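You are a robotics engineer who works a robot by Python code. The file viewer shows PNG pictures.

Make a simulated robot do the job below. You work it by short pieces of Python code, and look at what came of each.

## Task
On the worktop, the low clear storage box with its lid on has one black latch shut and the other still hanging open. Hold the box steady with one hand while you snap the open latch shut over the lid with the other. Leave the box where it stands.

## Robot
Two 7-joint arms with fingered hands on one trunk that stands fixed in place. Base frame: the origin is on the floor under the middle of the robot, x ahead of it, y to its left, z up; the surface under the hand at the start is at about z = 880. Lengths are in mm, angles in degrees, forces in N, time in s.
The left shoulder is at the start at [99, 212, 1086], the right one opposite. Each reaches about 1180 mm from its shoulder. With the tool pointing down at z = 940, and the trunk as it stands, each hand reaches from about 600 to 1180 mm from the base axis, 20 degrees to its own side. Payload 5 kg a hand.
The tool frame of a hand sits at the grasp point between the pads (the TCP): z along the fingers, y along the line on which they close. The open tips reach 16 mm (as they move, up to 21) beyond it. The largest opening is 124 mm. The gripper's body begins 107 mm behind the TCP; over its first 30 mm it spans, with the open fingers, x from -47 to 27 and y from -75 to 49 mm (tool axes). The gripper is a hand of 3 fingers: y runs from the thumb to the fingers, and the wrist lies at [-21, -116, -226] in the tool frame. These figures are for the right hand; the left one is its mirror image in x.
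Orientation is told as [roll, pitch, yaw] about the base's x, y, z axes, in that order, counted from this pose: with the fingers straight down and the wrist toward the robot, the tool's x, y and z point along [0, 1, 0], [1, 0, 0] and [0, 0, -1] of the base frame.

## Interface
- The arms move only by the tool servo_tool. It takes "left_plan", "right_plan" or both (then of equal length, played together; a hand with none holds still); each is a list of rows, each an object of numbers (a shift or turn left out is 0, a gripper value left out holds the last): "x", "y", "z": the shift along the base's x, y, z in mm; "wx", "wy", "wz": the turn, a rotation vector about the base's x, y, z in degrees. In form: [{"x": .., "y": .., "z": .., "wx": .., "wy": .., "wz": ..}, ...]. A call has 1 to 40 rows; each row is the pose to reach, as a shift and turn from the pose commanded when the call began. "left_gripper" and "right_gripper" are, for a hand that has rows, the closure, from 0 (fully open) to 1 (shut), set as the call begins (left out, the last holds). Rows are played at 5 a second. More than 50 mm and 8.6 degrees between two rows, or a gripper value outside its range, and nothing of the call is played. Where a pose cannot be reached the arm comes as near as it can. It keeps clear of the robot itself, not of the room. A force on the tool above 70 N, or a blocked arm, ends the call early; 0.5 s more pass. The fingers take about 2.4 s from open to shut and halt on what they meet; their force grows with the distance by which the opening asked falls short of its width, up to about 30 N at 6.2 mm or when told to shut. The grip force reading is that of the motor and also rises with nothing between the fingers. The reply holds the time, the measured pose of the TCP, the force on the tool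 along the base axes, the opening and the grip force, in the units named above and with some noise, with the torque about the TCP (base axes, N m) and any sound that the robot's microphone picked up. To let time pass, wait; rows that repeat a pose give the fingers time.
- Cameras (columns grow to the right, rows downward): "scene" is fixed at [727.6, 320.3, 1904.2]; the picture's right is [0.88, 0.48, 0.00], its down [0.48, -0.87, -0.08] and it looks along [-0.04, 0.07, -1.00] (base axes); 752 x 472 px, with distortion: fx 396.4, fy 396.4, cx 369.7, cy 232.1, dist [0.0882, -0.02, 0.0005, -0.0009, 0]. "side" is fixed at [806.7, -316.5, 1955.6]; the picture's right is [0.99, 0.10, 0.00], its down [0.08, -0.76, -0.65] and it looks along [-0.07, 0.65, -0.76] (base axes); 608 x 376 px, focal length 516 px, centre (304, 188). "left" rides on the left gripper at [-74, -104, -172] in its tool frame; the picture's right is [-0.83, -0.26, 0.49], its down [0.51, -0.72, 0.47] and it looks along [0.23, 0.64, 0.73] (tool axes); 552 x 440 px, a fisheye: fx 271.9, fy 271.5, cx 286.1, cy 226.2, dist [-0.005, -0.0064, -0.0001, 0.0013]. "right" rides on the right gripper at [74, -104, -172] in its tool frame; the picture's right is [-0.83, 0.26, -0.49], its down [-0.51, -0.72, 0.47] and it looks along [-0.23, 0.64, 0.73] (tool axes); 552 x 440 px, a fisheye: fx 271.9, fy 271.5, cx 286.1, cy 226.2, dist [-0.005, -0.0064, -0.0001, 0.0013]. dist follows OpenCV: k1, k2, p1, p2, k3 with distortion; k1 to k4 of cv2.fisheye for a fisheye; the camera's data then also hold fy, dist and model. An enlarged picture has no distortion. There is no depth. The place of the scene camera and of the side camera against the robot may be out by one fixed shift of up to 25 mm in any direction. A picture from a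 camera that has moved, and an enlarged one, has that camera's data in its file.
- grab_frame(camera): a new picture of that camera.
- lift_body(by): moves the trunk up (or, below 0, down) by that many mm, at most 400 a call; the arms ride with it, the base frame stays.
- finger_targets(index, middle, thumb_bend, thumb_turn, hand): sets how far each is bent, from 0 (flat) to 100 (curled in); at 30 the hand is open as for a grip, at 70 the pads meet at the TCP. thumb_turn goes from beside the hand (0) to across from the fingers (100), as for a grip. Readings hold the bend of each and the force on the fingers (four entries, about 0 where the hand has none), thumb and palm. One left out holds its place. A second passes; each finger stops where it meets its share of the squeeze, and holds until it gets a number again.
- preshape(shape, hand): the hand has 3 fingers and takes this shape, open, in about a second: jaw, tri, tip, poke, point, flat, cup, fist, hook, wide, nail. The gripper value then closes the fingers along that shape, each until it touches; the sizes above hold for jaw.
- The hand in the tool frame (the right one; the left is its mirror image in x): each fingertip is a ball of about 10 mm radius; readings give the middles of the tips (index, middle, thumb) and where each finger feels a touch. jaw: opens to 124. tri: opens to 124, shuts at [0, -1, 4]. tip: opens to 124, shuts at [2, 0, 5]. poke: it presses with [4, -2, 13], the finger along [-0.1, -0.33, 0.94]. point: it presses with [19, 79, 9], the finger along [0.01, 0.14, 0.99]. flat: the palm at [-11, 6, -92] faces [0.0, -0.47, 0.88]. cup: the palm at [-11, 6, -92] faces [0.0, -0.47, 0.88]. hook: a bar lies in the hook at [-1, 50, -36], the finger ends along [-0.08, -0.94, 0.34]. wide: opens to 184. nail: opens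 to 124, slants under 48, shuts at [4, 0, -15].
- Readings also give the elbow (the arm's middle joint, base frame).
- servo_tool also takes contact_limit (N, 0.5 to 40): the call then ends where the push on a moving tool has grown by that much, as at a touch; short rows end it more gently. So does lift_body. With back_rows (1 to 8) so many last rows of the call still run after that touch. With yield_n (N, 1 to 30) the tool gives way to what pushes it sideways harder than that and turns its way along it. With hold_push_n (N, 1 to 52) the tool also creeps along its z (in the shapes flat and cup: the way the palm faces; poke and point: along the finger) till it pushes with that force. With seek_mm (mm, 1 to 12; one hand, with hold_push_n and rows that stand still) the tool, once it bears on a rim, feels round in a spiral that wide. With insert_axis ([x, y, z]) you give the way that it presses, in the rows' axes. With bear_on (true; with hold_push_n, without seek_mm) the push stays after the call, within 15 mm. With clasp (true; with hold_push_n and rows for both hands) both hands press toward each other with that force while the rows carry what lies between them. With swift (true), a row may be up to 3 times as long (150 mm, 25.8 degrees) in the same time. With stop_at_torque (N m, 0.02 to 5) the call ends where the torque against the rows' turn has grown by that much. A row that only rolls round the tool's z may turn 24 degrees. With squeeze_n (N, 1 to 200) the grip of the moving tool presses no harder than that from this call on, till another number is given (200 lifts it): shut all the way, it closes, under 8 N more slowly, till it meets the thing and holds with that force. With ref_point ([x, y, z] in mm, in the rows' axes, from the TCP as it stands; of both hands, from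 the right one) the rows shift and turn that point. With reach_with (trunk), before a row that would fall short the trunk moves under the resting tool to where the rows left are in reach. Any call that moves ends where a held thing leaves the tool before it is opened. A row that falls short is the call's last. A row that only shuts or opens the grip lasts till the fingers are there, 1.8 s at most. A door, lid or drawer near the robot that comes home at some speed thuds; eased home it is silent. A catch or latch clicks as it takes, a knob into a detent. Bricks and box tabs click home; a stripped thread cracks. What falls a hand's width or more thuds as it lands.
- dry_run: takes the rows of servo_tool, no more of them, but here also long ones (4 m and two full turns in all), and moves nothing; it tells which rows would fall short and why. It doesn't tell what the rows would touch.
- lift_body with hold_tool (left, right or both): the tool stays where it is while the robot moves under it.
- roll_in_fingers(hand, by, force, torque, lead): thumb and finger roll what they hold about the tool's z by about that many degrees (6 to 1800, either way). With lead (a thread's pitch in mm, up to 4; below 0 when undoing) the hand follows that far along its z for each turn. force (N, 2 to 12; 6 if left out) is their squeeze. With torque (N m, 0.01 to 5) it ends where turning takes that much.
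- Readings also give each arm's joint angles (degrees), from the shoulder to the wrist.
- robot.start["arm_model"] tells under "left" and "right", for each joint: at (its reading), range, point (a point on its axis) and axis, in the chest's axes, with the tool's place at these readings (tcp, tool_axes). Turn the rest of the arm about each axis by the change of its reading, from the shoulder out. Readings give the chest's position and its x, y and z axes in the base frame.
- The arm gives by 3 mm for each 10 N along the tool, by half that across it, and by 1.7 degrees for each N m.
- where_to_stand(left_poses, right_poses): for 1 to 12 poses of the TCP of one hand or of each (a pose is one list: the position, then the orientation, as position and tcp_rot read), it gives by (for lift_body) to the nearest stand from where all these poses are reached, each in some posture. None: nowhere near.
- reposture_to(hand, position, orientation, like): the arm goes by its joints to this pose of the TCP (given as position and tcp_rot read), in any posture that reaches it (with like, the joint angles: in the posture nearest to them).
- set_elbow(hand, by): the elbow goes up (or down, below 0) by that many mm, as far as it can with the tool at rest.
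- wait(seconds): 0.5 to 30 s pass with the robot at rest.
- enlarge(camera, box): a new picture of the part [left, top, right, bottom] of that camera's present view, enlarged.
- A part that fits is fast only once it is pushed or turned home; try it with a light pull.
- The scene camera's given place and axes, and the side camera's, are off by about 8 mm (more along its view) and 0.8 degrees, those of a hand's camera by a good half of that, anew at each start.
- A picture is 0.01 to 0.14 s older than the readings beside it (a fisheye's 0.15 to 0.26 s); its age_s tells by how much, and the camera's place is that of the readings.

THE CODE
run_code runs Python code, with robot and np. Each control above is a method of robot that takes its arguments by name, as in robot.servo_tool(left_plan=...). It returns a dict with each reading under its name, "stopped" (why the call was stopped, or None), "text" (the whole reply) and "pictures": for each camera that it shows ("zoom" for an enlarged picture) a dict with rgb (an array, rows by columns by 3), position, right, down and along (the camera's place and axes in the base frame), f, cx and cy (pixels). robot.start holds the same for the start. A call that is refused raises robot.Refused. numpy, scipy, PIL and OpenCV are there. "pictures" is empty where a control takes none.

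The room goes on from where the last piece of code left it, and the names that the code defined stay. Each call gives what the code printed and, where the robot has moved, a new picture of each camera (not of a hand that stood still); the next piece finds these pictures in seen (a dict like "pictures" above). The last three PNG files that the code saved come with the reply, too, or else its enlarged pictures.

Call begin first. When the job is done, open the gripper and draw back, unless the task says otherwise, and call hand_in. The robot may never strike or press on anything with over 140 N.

Request:
begin()

```text
The code runs in /workdir/runs/start0.
clock: 0.0
left_position: [478.7, 658.8, 1102.7]
left_tcp_rot: [0.0, 0.0, 0.0]
left_ft_force: [-0.5, 0.3, -0.5]
left_wrist_torque: [0.02, -0.02, 0.03]
left_width: 123.6
left_finger_force: 0.0
left_shape: jaw
left_bend: [30.0, 30.0, 30.0, 97.0]
left_finger forces: [0.1, 0.1, 0.1, 0.0, 0.0, 0.0]
left_fingertips: [[-8.7, 70.6, 3.5], [15.7, 71.2, 5.3], [0.2, -72.1, 1.6]]
left_joint angles: [23.0, 73.3, 64.3, 109.4, 84.1, -105.6, 4.5]
left_elbow: [90.1, 679.4, 978.8]
right_position: [861.7, 91.0, 1183.0]
right_tcp_rot: [0.0, 0.0, 0.0]
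right_ft_force: [0.5, 0.5, -0.2]
right_wrist_torque: [0.01, 0.01, 0.02]
right_width: 123.6
right_finger_force: 0.2
right_shape: jaw
right_bend: [30.0, 30.0, 30.0, 97.0]
right_finger forces: [0.1, 0.0, 0.0, 0.1, 0.0, 0.0]
right_fingertips: [[8.8, 71.0, 3.6], [-16.0, 71.7, 5.4], [0.0, -72.2, 2.0]]
right_joint angles: [146.3, 14.0, -79.7, 74.8, -107.4, 91.4, -120.9]
right_elbow: [536.7, -294.6, 1255.6]
trunk travel left (down, up): [-275.0, 288.0]
chest position: [83.8, -1.1, 1098.2]
chest axes: [[0.8074, 0.0003, -0.59], [-0.0004, 1.0, 0.0], [0.59, 0.0002, 0.8074]]
at 0 s; pictures: scene, right, left, side
```

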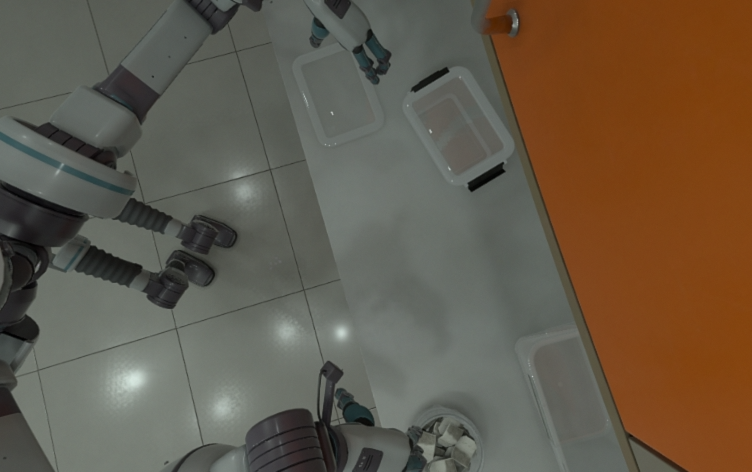

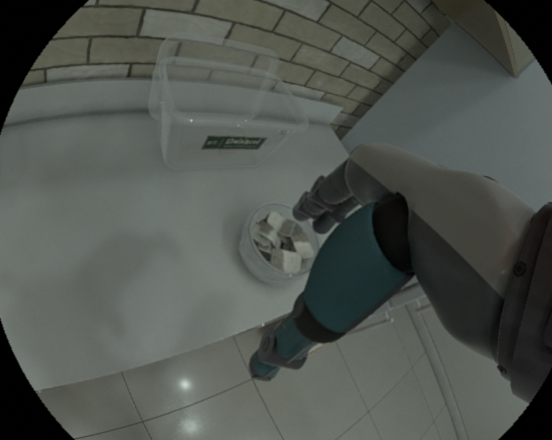

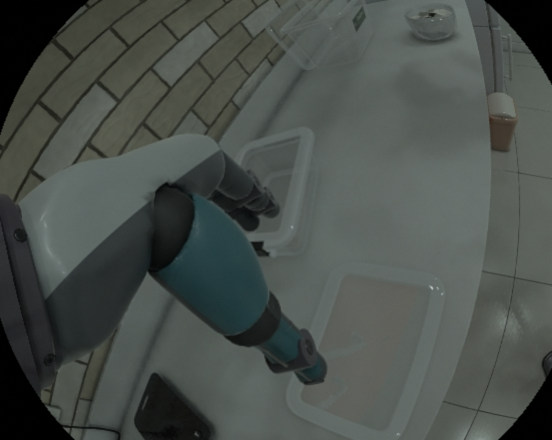

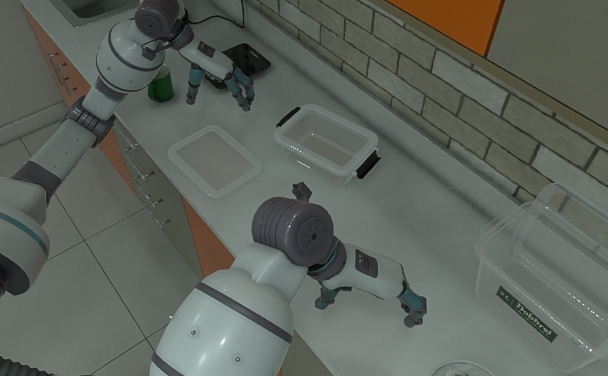

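```python
import numpy as np, cv2, json
from PIL import Image
print(robot.start.keys())
for k,v in robot.start['pictures'].items():
    print(k,{a:b for a,b in v.items() if a!='rgb'})
print(robot.start['arm_model'])
z1=robot.enlarge(camera='scene',box=[385,50,535,200])
z2=robot.enlarge(camera='side',box=[260,85,400,205])
for z in (z1,z2):
    print({a:b for a,b in z['pictures']['zoom'].items() if a!='rgb'}, z['pictures']['zoom']['rgb'].shape)
```

```text
dict_keys(['stopped', 'text', 'clock', 'left_position', 'left_tcp_rot', 'left_ft_force', 'left_wrist_torque', 'left_width', 'left_finger_force', 'left_shape', 'left_bend', 'left_finger forces', 'left_fingertips', 'left_joint angles', 'left_elbow', 'right_position', 'right_tcp_rot', 'right_ft_force', 'right_wrist_torque', 'right_width', 'right_finger_force', 'right_shape', 'right_bend', 'right_finger forces', 'right_fingertips', 'right_joint angles', 'right_elbow', 'trunk travel left (down, up)', 'chest position', 'chest axes', 'pictures', 'arm_model'])
scene {'position': array([ 727.6,  320.3, 1904.2]), 'right': array([0.8776, 0.4794, 0.    ]), 'down': array([ 0.4778, -0.8747, -0.0817]), 'along': array([-0.0392,  0.0717, -0.9967]), 'f': 396.4, 'cx': 369.7, 'cy': 232.1, 'fy': 396.4, 'dist': array([ 0.0882, -0.02  ,  0.0005, -0.0009,  0.    ]), 'model': 'radial', 'age_s': 0.053}
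right {'position': array([ 756.5,  163.7, 1354.4]), 'right': array([ 0.2626, -0.83  ,  0.4921]), 'down': array([-0.7209, -0.5077, -0.4717]), 'along': array([ 0.6413, -0.2308, -0.7317]), 'f': 271.9, 'cx': 286.1, 'cy': 226.2, 'fy': 271.5, 'dist': array([-0.005 , -0.0064, -0.0001,  0.0013]), 'model': 'fisheye', 'age_s': 0.252}
left {'position': array([ 373.8,  586.5, 1274.9]), 'right': array([-0.2612, -0.831 , -0.4912]), 'down': array([-0.7211,  0.5062, -0.473 ]), 'along': array([ 0.6417,  0.2306, -0.7314]), 'f': 271.9, 'cx': 286.1, 'cy': 226.2, 'fy': 271.5, 'dist': array([-0.005 , -0.0064, -0.0001,  0.0013]), 'model': 'fisheye', 'age_s': 0.244}
side {'position': array([ 806.7, -316.5, 1955.6]), 'right': array([0.9945, 0.1048, 0.    ]), 'down': array([ 0.0797, -0.7565, -0.6491]), 'along': array([-0.068 ,  0.6455, -0.7607]), 'f': 516.5, 'cx': 304.0, 'cy': 188.0, 'age_s': 0.065}
{'left': {'at': [23.02, 73.34, 64.28, 109.43, 84.06, -105.58, 4.49], 'range': [[-66.0, 170.0], [-23.0, 147.0], [-147.0, 147.0], [2.0, 144.0], [-164.0, 164.0], [-115.0, 115.0], [-172.0, 172.0]], 'point': [[20.0, 128.0, 0.0], [20.0, 211.7, 0.0], [36.1, 349.2, -37.9], [75.8, 679.3, -91.6], [83.4, 704.2, 51.9], [89.7, 681.7, 351.2], [142.3, 681.7, 335.3]], 'axis': [[0.0, -1.0, 0.0], [0.9204, 0.0, 0.3911], [-0.1121, -0.958, 0.2638], [0.9918, -0.1244, -0.0303], [-0.021, 0.0751, -0.997], [-0.023, -0.9969, -0.0746], [-0.9571, 0.0004, 0.2897]], 'slides': [False, False, False, False, False, False, False], 'tcp': [316.2, 660.3, 237.5], 'tool_axes': [[0.0003, 1.0, -0.0002], [0.8074, -0.0001, 0.59], [0.59, -0.0004, -0.8074]]}, 'right': {'at': [146.26, 13.96, -79.7, 74.78, -107.43, 91.38, -120.88], 'range': [[-66.0, 170.0], [-23.0, 147.0], [-147.0, 147.0], [2.0, 144.0], [-164.0, 164.0], [-115.0, 115.0], [-172.0, 172.0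]], 'point': [[20.0, -127.9, 0.0], [20.0, -211.7, 0.0], [97.4, -246.4, 115.8], [277.3, -292.9, 396.7], [313.8, -189.0, 492.2], [351.5, 68.7, 641.8], [404.1, 68.7, 625.9]], 'axis': [[0.0, -1.0, 0.0], [0.8315, 0.0, -0.5555], [0.5391, -0.2413, 0.807], [-0.8421, -0.1734, 0.5107], [0.1253, 0.858, 0.4981], [-0.2483, 0.5132, -0.8216], [0.9572, 0.0, -0.2893]], 'slides': [False, False, False, False, False, False, False], 'tcp': [578.1, 90.0, 528.2], 'tool_axes': [[-0.0001, 1.0, -0.0001], [0.8071, 0.0001, 0.5904], [0.5904, 0.0, -0.8071]]}}
{'position': array([ 727.6,  320.3, 1904.2]), 'right': array([0.8776, 0.4794, 0.    ]), 'down': array([ 0.4778, -0.8747, -0.0817]), 'along': array([-0.0392,  0.0717, -0.9967]), 'f': 1267.5, 'cx': 91.1, 'cy': 572.8, 'age_s': 0.053} (472, 752, 3)
{'position': array([ 806.7, -316.5, 1955.6]), 'right': array([0.9945, 0.1048, 0.    ]), 'down': array([ 0.0797, -0.7565, -0.6491]), 'along': array([-0.068 ,  0.6455, -0.7607]), 'f': 1618.4, 'cx': 222.5, 'cy': 322.7, 'age_s': 0.065} (376, 608, 3)
at 0 s; pictures: 002_zoom.png, 003_zoom.png
```

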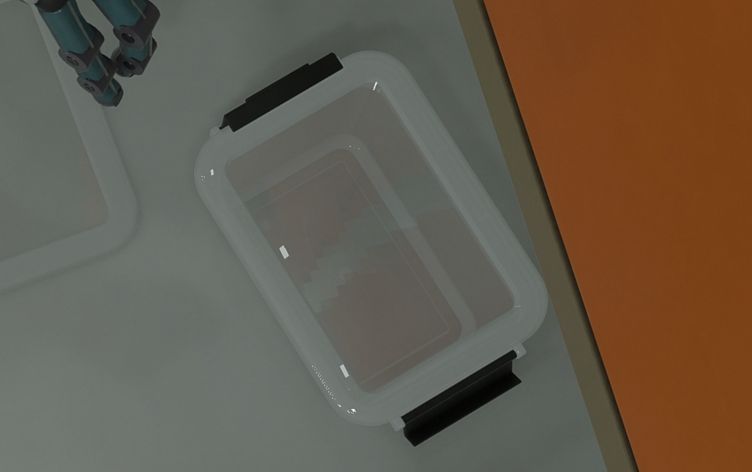

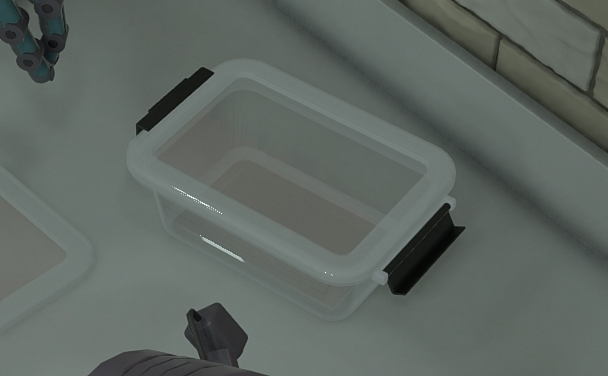

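```python
def ray(cam,u,v):
    fx=cam['f']; fy=cam.get('fy',fx)
    x=(u-cam['cx'])/fx; y=(v-cam['cy'])/fy
    m=cam.get('model')
    if m is not None and 'dist' in cam:
        K=np.array([[fx,0,cam['cx']],[0,fy,cam['cy']],[0,0,1.]])
        p=np.array([[[u,v]]],float)
        if m=='fisheye':
            x,y=cv2.fisheye.undistortPoints(p,K,np.array(cam['dist'],float).reshape(4,1))[0,0]
        else:
            x,y=cv2.undistortPoints(p,K,np.array(cam['dist'],float))[0,0]
    d=x*np.array(cam['right'])+y*np.array(cam['down'])+np.array(cam['along'])
    return np.array(cam['position'],float), d/np.linalg.norm(d)
def proj(cam,P):
    P=np.atleast_2d(np.array(P,float))-cam['position']
    Q=np.stack([P@cam['right'],P@cam['down'],P@cam['along']],1)
    fx=cam['f']; fy=cam.get('fy',fx)
    K=np.array([[fx,0,cam['cx']],[0,fy,cam['cy']],[0,0,1.]])
    m=cam.get('model')
    if m=='fisheye' and 'dist' in cam:
        return cv2.fisheye.projectPoints(Q.reshape(-1,1,3),np.zeros(3),np.zeros(3),K,np.array(cam['dist'],float))[0].reshape(-1,2)
    d=np.array(cam['dist'],float) if 'dist' in cam else np.zeros(5)
    return cv2.projectPoints(Q.reshape(-1,1,3),np.zeros(3),np.zeros(3),K,d)[0].reshape(-1,2)
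def tri(*rays):
    A=np.zeros((3,3));b=np.zeros(3)
    for o,d in rays:
        M=np.eye(3)-np.outer(d,d);A+=M;b+=M@o
    P=np.linalg.solve(A,b)
    return P.round(1),[round(float(np.linalg.norm(np.cross(P-o,d))),1) for o,d in rays]
def onz(r,z):
    o,d=r; return (o+d*(z-o[2])/d[2]).round(1)
Z1=z1['pictures']['zoom'];Z2=z2['pictures']['zoom']
pairs={'open tip A':((415,446),(402,295)),'open tip B':((521,381),(465,227)),'hingeA':((397,425),(379,277)),'hingeB':((521,350),(451,203)),
'shut A':((233,131),(146,131)),'shut B':((343,67),(214,72))}
for k,(a,b) in pairs.items():
    print(k,tri(ray(Z1,*a),ray(Z2,*b)))
def save(z,name,gain=1.6,scale=1):
    im=z['rgb'].astype(float)/255
    im=np.clip(im*gain,0,1)**0.8
    I=Image.fromarray((im*255).astype(np.uint8))
    if scale!=1: I=I.resize((int(I.width*scale),int(I.height*scale)),Image.LANCZOS)
    I.save(name)
z3=robot.enlarge(camera='side',box=[335,135,395,190])['pictures']['zoom']; save(z3,'a.png',scale=1.5)
z4=robot.enlarge(camera='scene',box=[450,145,530,205])['pictures']['zoom']; save(z4,'b.png',scale=1.5)
z5=robot.enlarge(camera='left',box=[210,110,350,280])['pictures']['zoom']; save(z5,'c.png',scale=1.5)
```

```text
open tip A (array([862.4, 596.9, 933.8]), [0.1, 0.1])
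open tip B (array([913.1, 682.5, 932.7]), [1.7, 1.7])
hingeA (array([841.2, 600. , 950.4]), [0.6, 0.6])
hingeB (array([899.7, 700.1, 943.5]), [1.5, 1.5])
shut A (array([625.7, 735.4, 970.4]), [1.7, 1.7])
shut B (array([676.5, 820.3, 970.7]), [2.6, 2.6])
at 0 s; pictures: a.png, b.png, c.png
```

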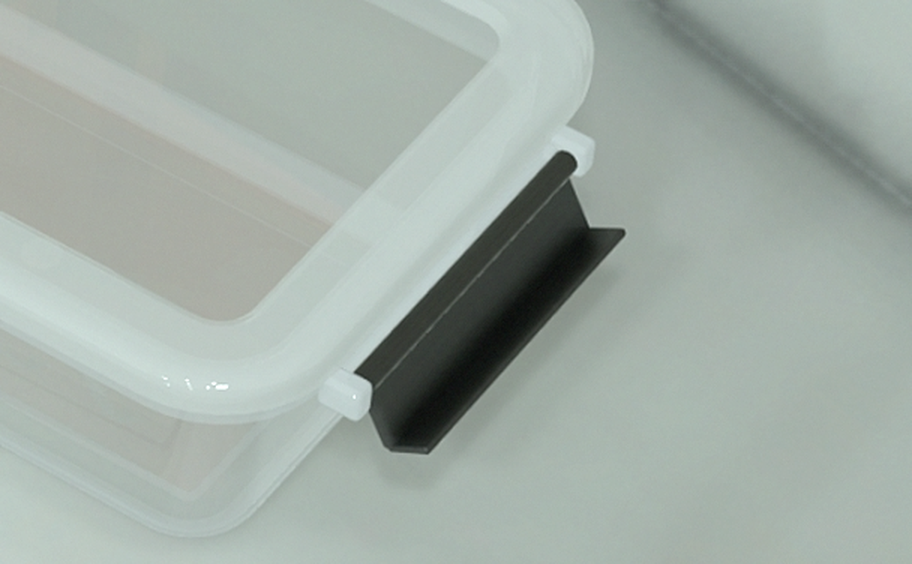

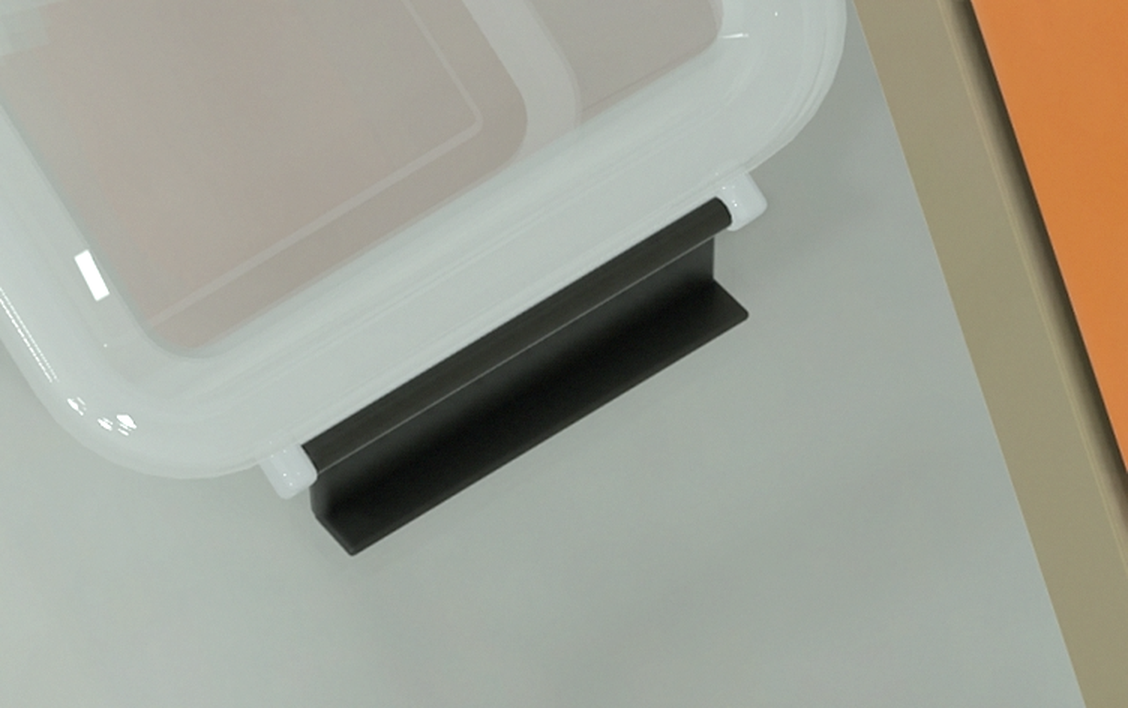

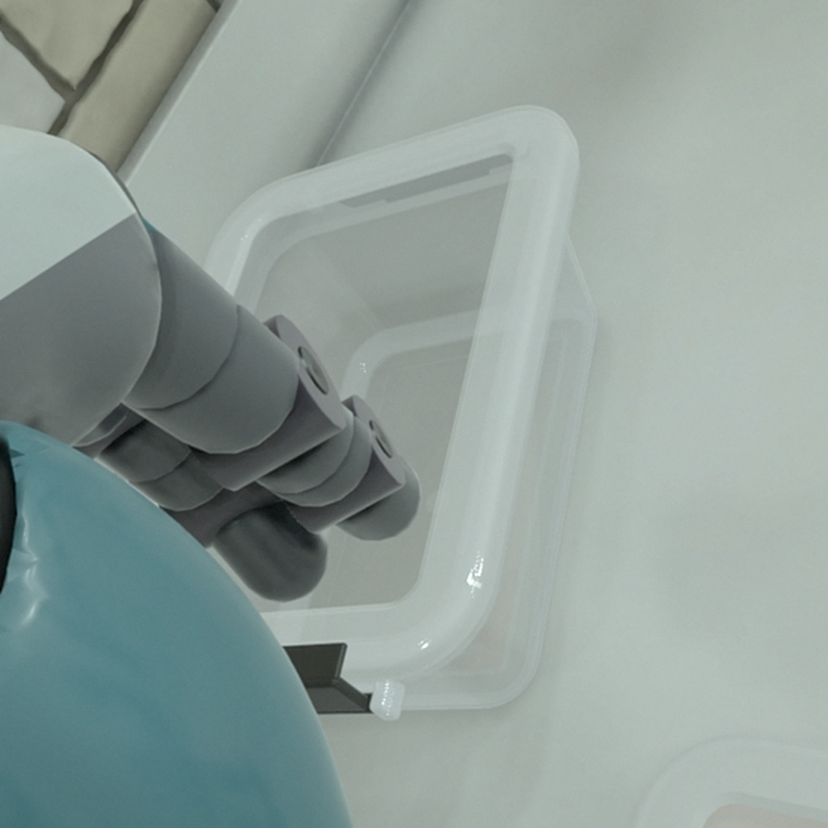

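```python
def s15(p): return (p[0]/1.5,p[1]/1.5)
pairs={'tipA':((352,552),(428,451)),'tipB':((748,314),(625,232)),'elbowA':((315,514),(388,449)),'elbowB(inner)':((714,279),(589,229)),
'lugA':((290,480),(347,392)),'lugB':((745,203),(578,148)),'barrelB':((722,211),(568,162)),'barrelA':((309,458),(364,381))}
PP={}
for k,(a,b) in pairs.items():
    PP[k]=tri(ray(z4,*s15(a)),ray(z3,*s15(b)))
    print(k,PP[k])
h=PP['tipB'][0]-PP['tipA'][0]; print(h,np.linalg.norm(h),np.degrees(np.arctan2(h[1],h[0])))
h=PP['lugB'][0]-PP['lugA'][0]; print(h,np.linalg.norm(h),np.degrees(np.arctan2(h[1],h[0])))
z6=robot.enlarge(camera='side',box=[265,92,325,140])['pictures']['zoom']; save(z6,'a.png',scale=1.5)
z7=robot.enlarge(camera='scene',box=[395,58,475,118])['pictures']['zoom']; save(z7,'b.png',scale=1.5)
save(robot.grab_frame(camera='side')['pictures']['side'],'c.png',scale=2)
```

```text
tipA (array([863.5, 597.6, 933.5]), [1.6, 1.6])
tipB (array([913.5, 683.2, 931.5]), [1.6, 1.6])
elbowA (array([853.6, 602.8, 927.3]), [1.5, 1.5])
elbowB(inner) (array([904.6, 688.3, 926.5]), [1.5, 1.5])
lugA (array([842. , 599.4, 951.9]), [0.8, 0.8])
lugB (array([899.2, 697.9, 947.1]), [1.5, 1.5])
barrelB (array([896.7, 695.3, 944. ]), [1.8, 1.8])
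barrelA (array([845.1, 606.6, 948.2]), [2.1, 2.1])
[50.  85.6 -2. ] 99.15321477390435 59.710280365911
[57.2 98.5 -4.8] 114.00495603262169 59.85580796366184
at 0 s; pictures: a.png, b.png, c.png
```

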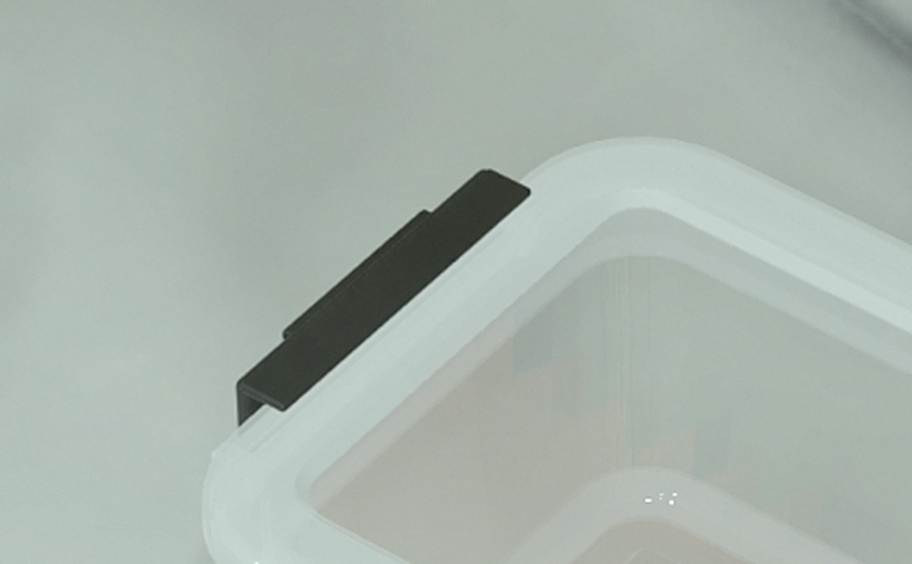

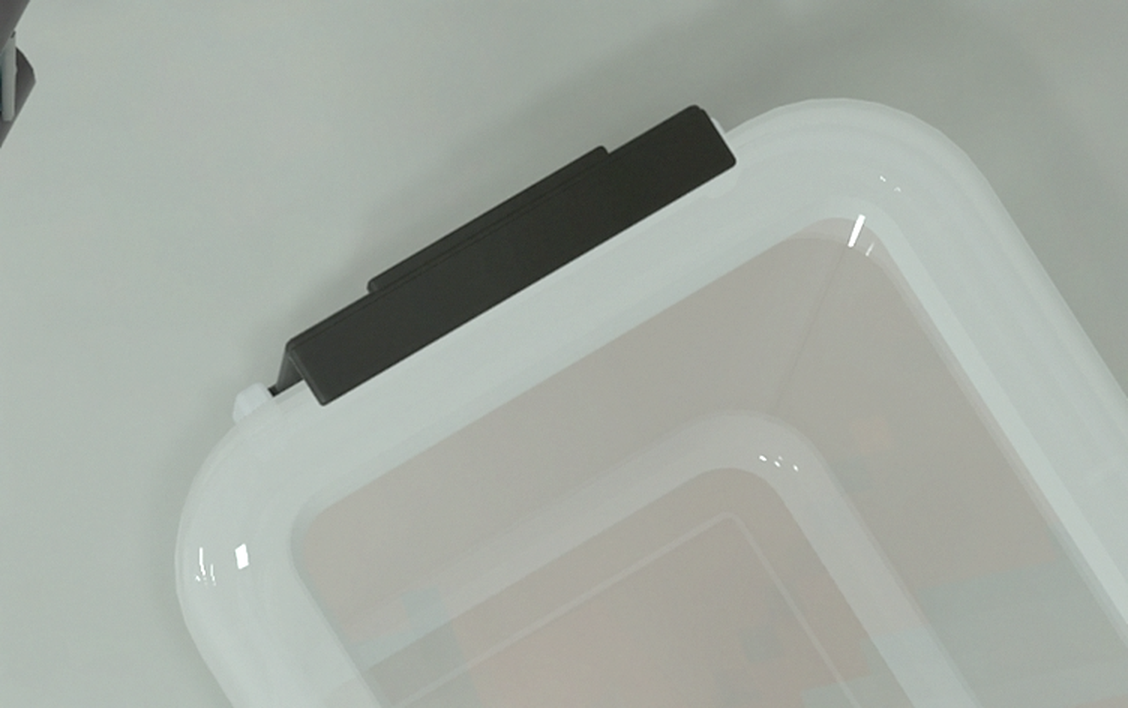

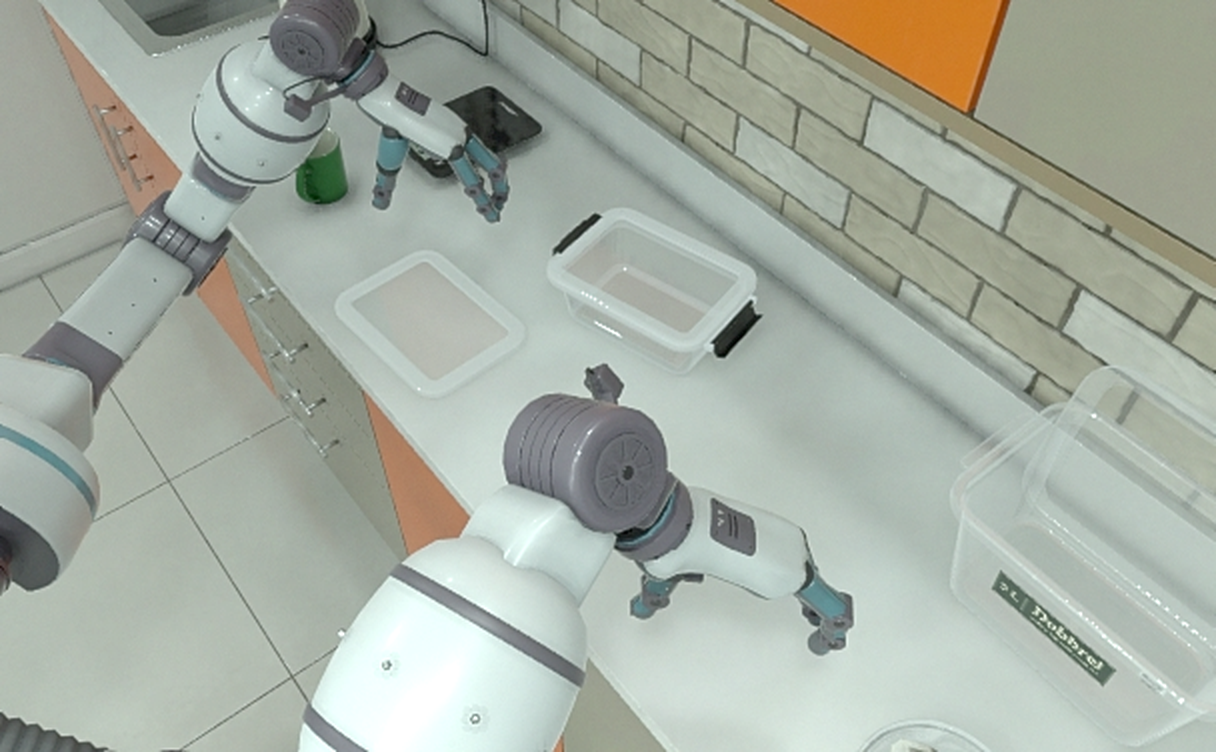

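```python
pairs={'stipA':((324,403),(284,409)),'stipB':((735,161),(529,190)),'selbA':((289,346),(238,387)),'selbB':((696,106),(486,170)),'ribA':((370,284),(284,333)),'ribB':((602,147),(424,211))}
for k,(a,b) in pairs.items():
    PP[k]=tri(ray(z7,*s15(a)),ray(z6,*s15(b)))
    print(k,PP[k])
ang=np.radians(59.7)
H=np.array([np.cos(ang),np.sin(ang),0]); U=np.array([np.sin(ang),-np.cos(ang),0]); Zv=np.array([0,0,1.])
for k,(p,e) in PP.items(): print(k, round(p@U,1), round(p@H,1), p[2])
# left cam for shut latch: tip A corner (346,644), elbow A (338,678), lug (388,700)
print(tri(ray(z5,*s15((346,644))),ray(z7,*s15((324,403))),ray(z6,*s15((284,409)))))
print(tri(ray(z5,*s15((388,700))),ray(z7,*s15((252,402)))))
from scipy.spatial.transform import Rotation as Rot
R0=np.array([[0,1,0],[1,0,0],[0,0,-1.]]).T
def Rtool(rpy): return Rot.from_euler('xyz',rpy,degrees=True).as_matrix()@R0
def tips(r,hand):
    return np.array(r[hand+'_position'])+np.array(r[hand+'_fingertips'])@Rtool(r[hand+'_tcp_rot']).T
def overlay(cam,pts,name,scale=1.5,gain=1.6,lines=()):
    im=np.clip(cam['rgb'].astype(float)/255*gain,0,1)**0.8
    im=cv2.resize((im*255).astype(np.uint8),None,fx=scale,fy=scale,interpolation=cv2.INTER_CUBIC)
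    if len(pts):
      for q in proj(cam,pts):
        q=(q+0.5)*scale-0.5
        if np.all(np.abs(q)<1e4): cv2.circle(im,(int(round(q[0])),int(round(q[1]))),3,(255,0,0),-1)
    for L in lines:
        q=((proj(cam,L)+0.5)*scale-0.5).round().astype(np.int32)
        cv2.polylines(im,[q],False,(0,255,0),1)
    Image.fromarray(im).save(name)
T=np.vstack([tips(robot.start,'left'),tips(robot.start,'right')])
print(T)
z8=robot.enlarge(camera='side',box=[170,50,280,120])['pictures']['zoom']; overlay(z8,T,'a.png')
z9=robot.enlarge(camera='scene',box=[295,10,415,90])['pictures']['zoom']; overlay(z9,T,'b.png')
z10=robot.enlarge(camera='side',box=[305,260,445,345])['pictures']['zoom']; overlay(z10,T,'c.png')
```

```text
stipA (array([627.1, 735.4, 970.6]), [2.5, 2.5])
stipB (array([676.3, 820.7, 969.6]), [2.5, 2.5])
selbA (array([615.1, 743. , 969.6]), [2.4, 2.4])
selbB (array([664.4, 827.3, 969.4]), [3.0, 3.0])
ribA (array([623.6, 761.8, 970.7]), [2.5, 2.5])
ribB (array([651.4, 810.3, 969.6]), [2.6, 2.6])
tipA 444.0 951.6 933.5
tipB 444.0 1050.8 931.5
elbowA 432.9 951.1 927.3
elbowB(inner) 433.8 1050.7 926.5
lugA 424.6 942.3 951.9
lugB 424.3 1056.2 947.1
barrelB 423.4 1052.7 944.0
barrelA 423.6 950.1 948.2
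stipA 170.4 951.3 970.6
stipB 169.8 1049.8 969.6
selbA 156.2 951.8 969.6
selbB 156.2 1049.5 969.4
ribA 154.1 972.4 970.7
ribB 153.6 1028.3 969.6
(array([629. , 724.8, 981.7]), [4.5, 5.8, 2.6])
(array([611.6, 723.4, 967.4]), [5.9, 5.9])
[[ 549.3  650.1 1099.2]
 [ 549.9  674.5 1097.4]
 [ 406.6  659.  1101.1]
 [ 932.7   99.8 1179.4]
 [ 933.4   75.  1177.6]
 [ 789.5   91.  1181. ]]
at 0 s; pictures: a.png, b.png, c.png
```

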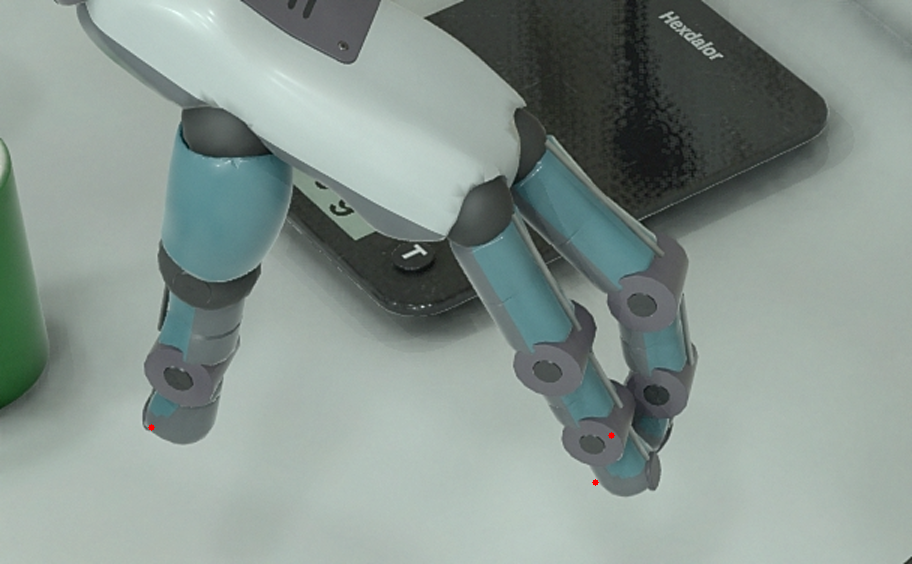

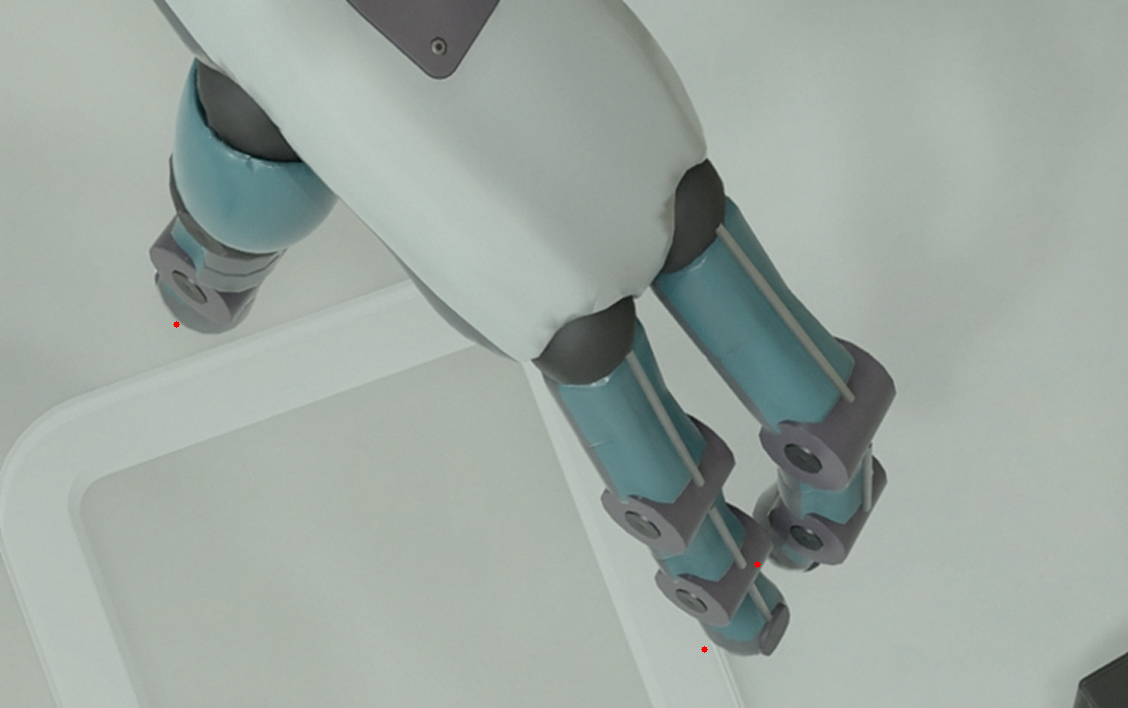

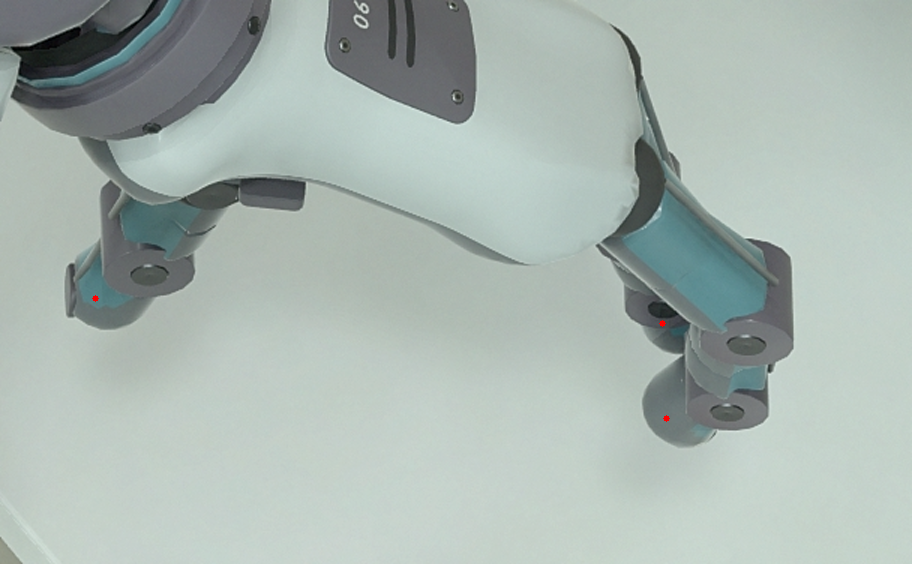

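```python
p=tri(ray(z8,*s15((625,466))),ray(z9,*s15((745,615))));print(p,T[0]-p[0])
p=tri(ray(z8,*s15((180,412))),ray(z9,*s15((208,292))));print(p,T[2]-p[0])
S=robot.start['pictures']
def uh(p): return np.array([p@U,p@H,p[2]]).round(1)
def W(u,h,z): return u*U+h*H+z*Zv
# lid outline from scene zoom at z=962
for q in [(260,290),(232,240),(300,358),(470,160),(420,80),(530,258)]:
    print('lid',q,uh(onz(ray(Z1,*q),960)))
# worktop front edge, wall
for q in [(268,20),(380,430)]: print('front edge',onz(ray(S['scene'],*q),872))
for q in [(490/2,60/2),(900/2,372/2)]: print('upstand foot',onz(ray(S['side'],*q),872),uh(onz(ray(S['side'],*q),872)))
# wall cabinet bottom edge: corner between doors
print('cab',tri(ray(S['scene'],627,433),ray(S['side'],486,57)))
for q in [(489,38),(627,433),(470,2),(640,470)]:
    for z in (1400,1450): print(q,z,onz(ray(S['scene'],*q),z))
for q in [(295,55),(326,148),(385,122),(352,42)]: print('loose lid',onz(ray(S['scene'],*q),880))
```

```text
(array([ 554.4,  663.7, 1094.5]), [1.7, 1.7]) [ -5.1 -13.6   4.7]
(array([ 410.7,  670.1, 1098.8]), [2.0, 2.0]) [ -4.1 -11.1   2.3]
lid (260, 290) [281.5 905.2 960. ]
lid (232, 240) [237.2 907.3 960. ]
lid (300, 358) [342.  903.5 960. ]
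lid (470, 160) [ 277.9 1096.8  960. ]
lid (420, 80) [ 204.2 1098.   960. ]
lid (530, 258) [ 366.6 1094.7  960. ]
front edge [179.  761.6 872. ]
front edge [943.7 -22.  872. ]
upstand foot [ 409.6 1350.8  872. ] [-327.9 1372.9  872. ]
upstand foot [1110.8  652.6  872. ] [ 629.8 1123.9  872. ]
cab (array([ 991.5,  301.1, 1534.2]), [0.6, 0.6])
(489, 38) 1400 [ 722.5  652.4 1400. ]
(489, 38) 1450 [ 723.   619.4 1450. ]
(627, 433) 1400 [1086.2  294.  1400. ]
(627, 433) 1450 [1050.6  296.6 1450. ]
(470, 2) 1400 [ 678.4  682.6 1400. ]
(470, 2) 1450 [ 683.3  646.6 1450. ]
(640, 470) 1400 [1114.8  264.4 1400. ]
(640, 470) 1450 [1076.4  270.  1450. ]
loose lid [289.6 711.3 880. ]
loose lid [480.5 533.4 880. ]
loose lid [583.2 668.9 880. ]
loose lid [404.2 815.  880. ]
at 0 s; pictures: none, as the robot has not moved
```

```python
def rpy_of(R): return Rot.from_matrix(R@R0.T).as_euler('xyz',degrees=True)
def frame(z,y):
    z=np.array(z,float);z/=np.linalg.norm(z); y=np.array(y,float); y-=z*(y@z); y/=np.linalg.norm(y)
    return np.stack([np.cross(y,z),y,z],1)
def dirv(az,el): 
    a,e=np.radians([az,el]); return np.array([np.cos(a)*np.cos(e),np.sin(a)*np.cos(e),np.sin(e)])
def pose_for(tip,R,off): return list((np.array(tip)-R@np.array(off,float)).round(1))+list(rpy_of(R).round(1))
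tip=W(438,965,925)
print(tip)
for az in (60,90,120,150):
  for el in (-20,-35):
    z=dirv(az,el)
    for nm,y in (('y right',np.cross(z,Zv)),('y left',-np.cross(z,Zv)),('y down',-Zv),('y up',Zv)):
        R=frame(z,y); P=pose_for(tip,R,[19,79,0])
        w=np.array(P[:3])+R@np.array([-21,-116,-226.])
        r=robot.where_to_stand(right_poses=[[float(a) for a in P]])
        print(az,el,nm,w.round(),round(np.linalg.norm(w-[99,-212,1086])),r['text'][:150].replace('\n',' '))
```

```text
[865.03640815 612.1936071  925.        ]
60 -20 y right [583. 514. 965.] 881 by: None
60 -20 y left [ 935.  343. 1040.] 1004 by: None
60 -20 y down [ 758.  506. 1186.] 979 by: None
60 -20 y up [760. 351. 819.] 908 by: -200.0
60 -35 y right [ 592.  530. 1022.] 893 by: None
60 -35 y left [ 953.  374. 1087.] 1036 by: None
60 -35 y down [ 794.  569. 1214.] 1053 by: None
60 -35 y up [751. 335. 895.] 872 by: -200.0
90 -20 y right [670. 386. 965.] 836 by: -200.0
90 -20 y left [1060.  414. 1040.] 1148 by: None
90 -20 y down [ 825.  467. 1186.] 999 by: None
90 -20 y up [905. 333. 819.] 1009 by: None
90 -35 y right [ 670.  404. 1022.] 842 by: -200.0
90 -35 y left [1060.  450. 1087.] 1167 by: None
90 -35 y down [ 825.  539. 1214.] 1052 by: None
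90 -35 y up [905. 315. 895.] 982 by: None
120 -20 y right [809. 319. 965.] 895 by: -200.0
120 -20 y left [1133.  538. 1040.] 1278 by: None
120 -20 y down [ 903.  466. 1186.] 1057 by: None
120 -20 y up [1039.  391.  819.] 1148 by: None
120 -35 y right [ 800.  335. 1022.] 891 by: -200.0
120 -35 y left [1115.  569. 1087.] 1282 by: None
120 -35 y down [ 867.  529. 1214.] 1075 by: None
120 -35 y up [1048.  375.  895.] 1132 by: None
150 -20 y right [963. 330. 965.] 1028 by: None
150 -20 y left [1135.  682. 1040.] 1369 by: None
150 -20 y down [ 971.  505. 1186.] 1133 by: None
150 -20 y up [1127.  507.  819.] 1282 by: None
150 -35 y right [ 948.  339. 1022.] 1014 by: None
150 -35 y left [1103.  700. 1087.] 1356 by: None
150 -35 y down [ 909.  541. 1214.] 1113 by: None
150 -35 y up [1142.  498.  895.] 1277 by: None
at 0 s; pictures: scene, side
```

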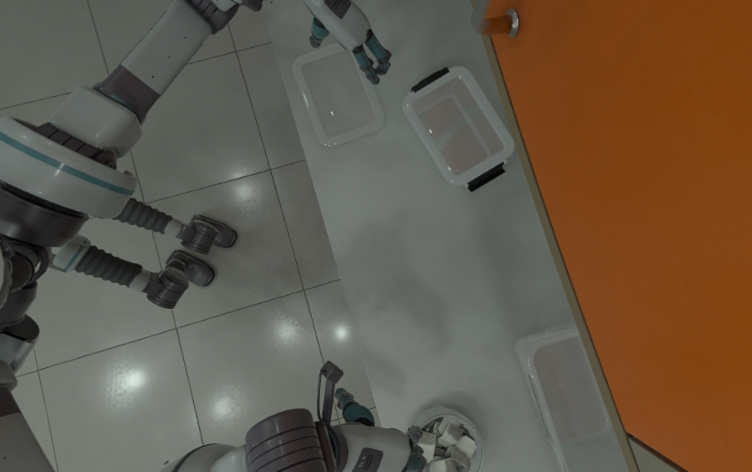

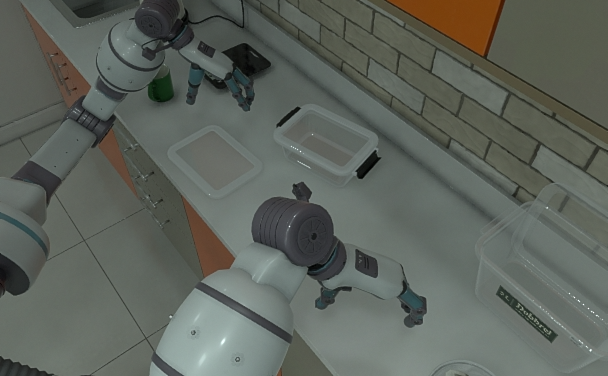

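```python
AM=robot.start['arm_model']
def chest_of(r): return np.array(r['chest position']), np.array(r['chest axes']).T
def fk(hand,q,chest):
    m=AM[hand]; Rm=np.eye(3); t=np.zeros(3); pts=[]; axs=[]
    for i in range(7):
        p=np.array(m['point'][i]); a=np.array(m['axis'][i]); a=a/np.linalg.norm(a)
        pts.append(Rm@p+t); axs.append(Rm@a)
        Ri=Rot.from_rotvec(a*np.radians(q[i]-m['at'][i])).as_matrix()
        t=Rm@(p-Ri@p)+t; Rm=Rm@Ri
    tcp=Rm@np.array(m['tcp'])+t; Rt=Rm@np.array(m['tool_axes']).T
    c,C=chest
    return C@tcp+c, C@Rt, np.array(pts)@C.T+c, np.array(axs)@C.T
ch=chest_of(robot.start)
for hand in ('left','right'):
    p,R,pts,axs=fk(hand,robot.start[hand+'_joint angles'],ch)
    print(hand,p.round(1),rpy_of(R).round(1)); print(pts.round(0)); print('in tool',((pts-p)@R).round(0)[4:], (axs@R).round(2)[4:])
    print(np.linalg.norm(np.diff(pts,axis=0),axis=1).round(0), np.linalg.norm(pts[5]-pts[1]))
    for e in (2,10,20,30,40):
        q=list(robot.start[hand+'_joint angles']); q[3]=e
        pts=fk(hand,q,ch)[2]; print(e,np.linalg.norm(pts[5]-pts[1]).round())
print(robot.where_to_stand(right_poses=[pose_for(tip,frame(dirv(90,-35),np.cross(dirv(90,-35),Zv)),[19,79,0])]))
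```

```text
left [ 478.8  659.5 1103. ] [-0.1  0.   0. ]
[[ 100.  127. 1086.]
 [ 100.  211. 1086.]
 [  90.  348. 1046.]
 [  91.  678.  979.]
 [ 181.  703. 1091.]
 [ 363.  681. 1329.]
 [ 396.  681. 1285.]]
in tool [[  44. -297.   13.]
 [  21. -116. -225.]
 [  21.  -83. -182.]] [[ 0.08 -0.6   0.79]
 [-1.   -0.06  0.05]
 [ 0.   -0.6  -0.8 ]]
[ 84. 144. 337. 146. 300.  55.] 591.0197790546961
2 921.0
10 923.0
20 918.0
30 907.0
40 889.0
right [ 862.    88.7 1184.1] [-0. -0.  0.]
[[ 100. -129. 1086.]
 [ 100. -213. 1086.]
 [ 231. -248. 1134.]
 [ 542. -294. 1255.]
 [ 627. -190. 1311.]
 [ 746.   67. 1409.]
 [ 779.   67. 1366.]]
in tool [[-279. -235. -127.]
 [ -21. -116. -225.]
 [ -21.  -83. -182.]] [[ 0.86  0.4  -0.33]
 [ 0.51 -0.69  0.52]
 [-0.    0.6   0.8 ]]
[ 84. 144. 337. 146. 300.  55.] 774.7698474933692
2 921.0
10 923.0
20 919.0
30 907.0
40 889.0
{'stopped': None, 'text': 'by: -200.0', 'by': -200.0, 'pictures': {}}
at 0 s; pictures: scene, side
```

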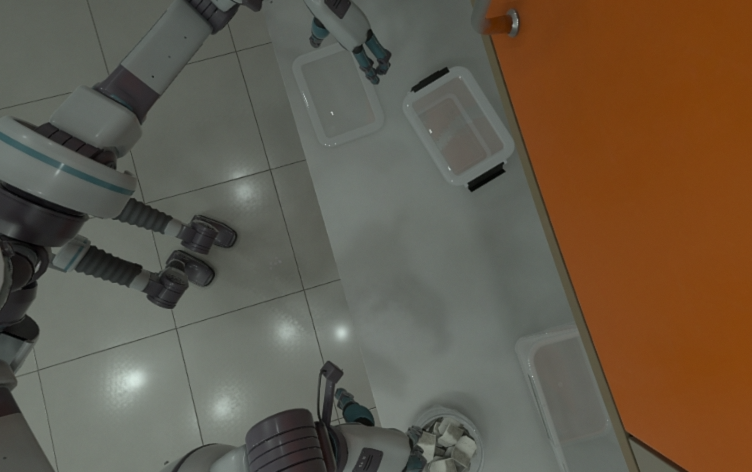

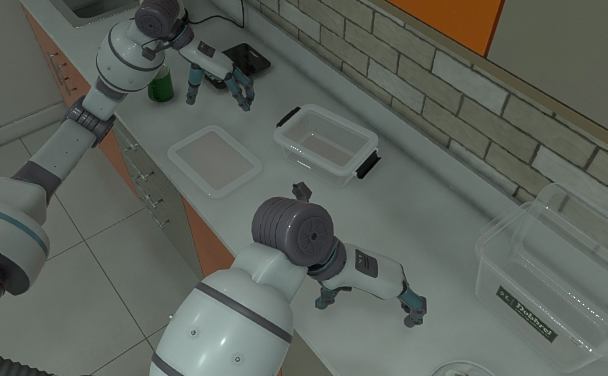

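```python
r=robot.lift_body(by=-60,hold_tool='both'); print(r['text'])
```

```text
clock: 1.7
left_position: [478.6, 658.7, 1103.0]
left_tcp_rot: [0.0, -0.1, 0.0]
left_ft_force: [-0.5, 0.3, -0.9]
left_wrist_torque: [0.04, -0.03, 0.01]
left_width: 123.6
left_finger_force: 0.0
left_shape: jaw
left_bend: [30.0, 30.0, 30.0, 97.0]
left_finger forces: [0.1, 0.1, 0.0, 0.0, 0.0, 0.0]
left_fingertips: [[-8.7, 70.6, 3.5], [15.7, 71.2, 5.3], [0.2, -72.1, 1.6]]
left_joint angles: [25.9, 78.5, 68.2, 106.0, 87.6, -108.7, 5.7]
left_elbow: [111.8, 686.1, 963.3]
right_position: [861.4, 89.8, 1183.7]
right_tcp_rot: [0.0, -0.1, 0.0]
right_ft_force: [0.4, -0.1, -0.1]
right_wrist_torque: [0.01, 0.0, 0.03]
right_width: 123.8
right_finger_force: 0.1
right_shape: jaw
right_bend: [30.0, 30.0, 30.0, 97.0]
right_finger forces: [0.0, 0.0, 0.0, 0.0, 0.0, 0.0]
right_fingertips: [[8.8, 71.0, 3.6], [-16.0, 71.7, 5.4], [0.0, -72.2, 2.0]]
right_joint angles: [152.6, 12.5, -77.3, 71.2, -105.6, 94.7, -123.4]
right_elbow: [547.0, -281.3, 1225.8]
trunk travel left (down, up): [-215.0, 348.0]
chest position: [97.0, -0.4, 1040.5]
chest axes: [[0.7763, 0.0, -0.6304], [0.0, 1.0, 0.0], [0.6304, 0.0, 0.7763]]
at 2 s; pictures: scene, side
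```

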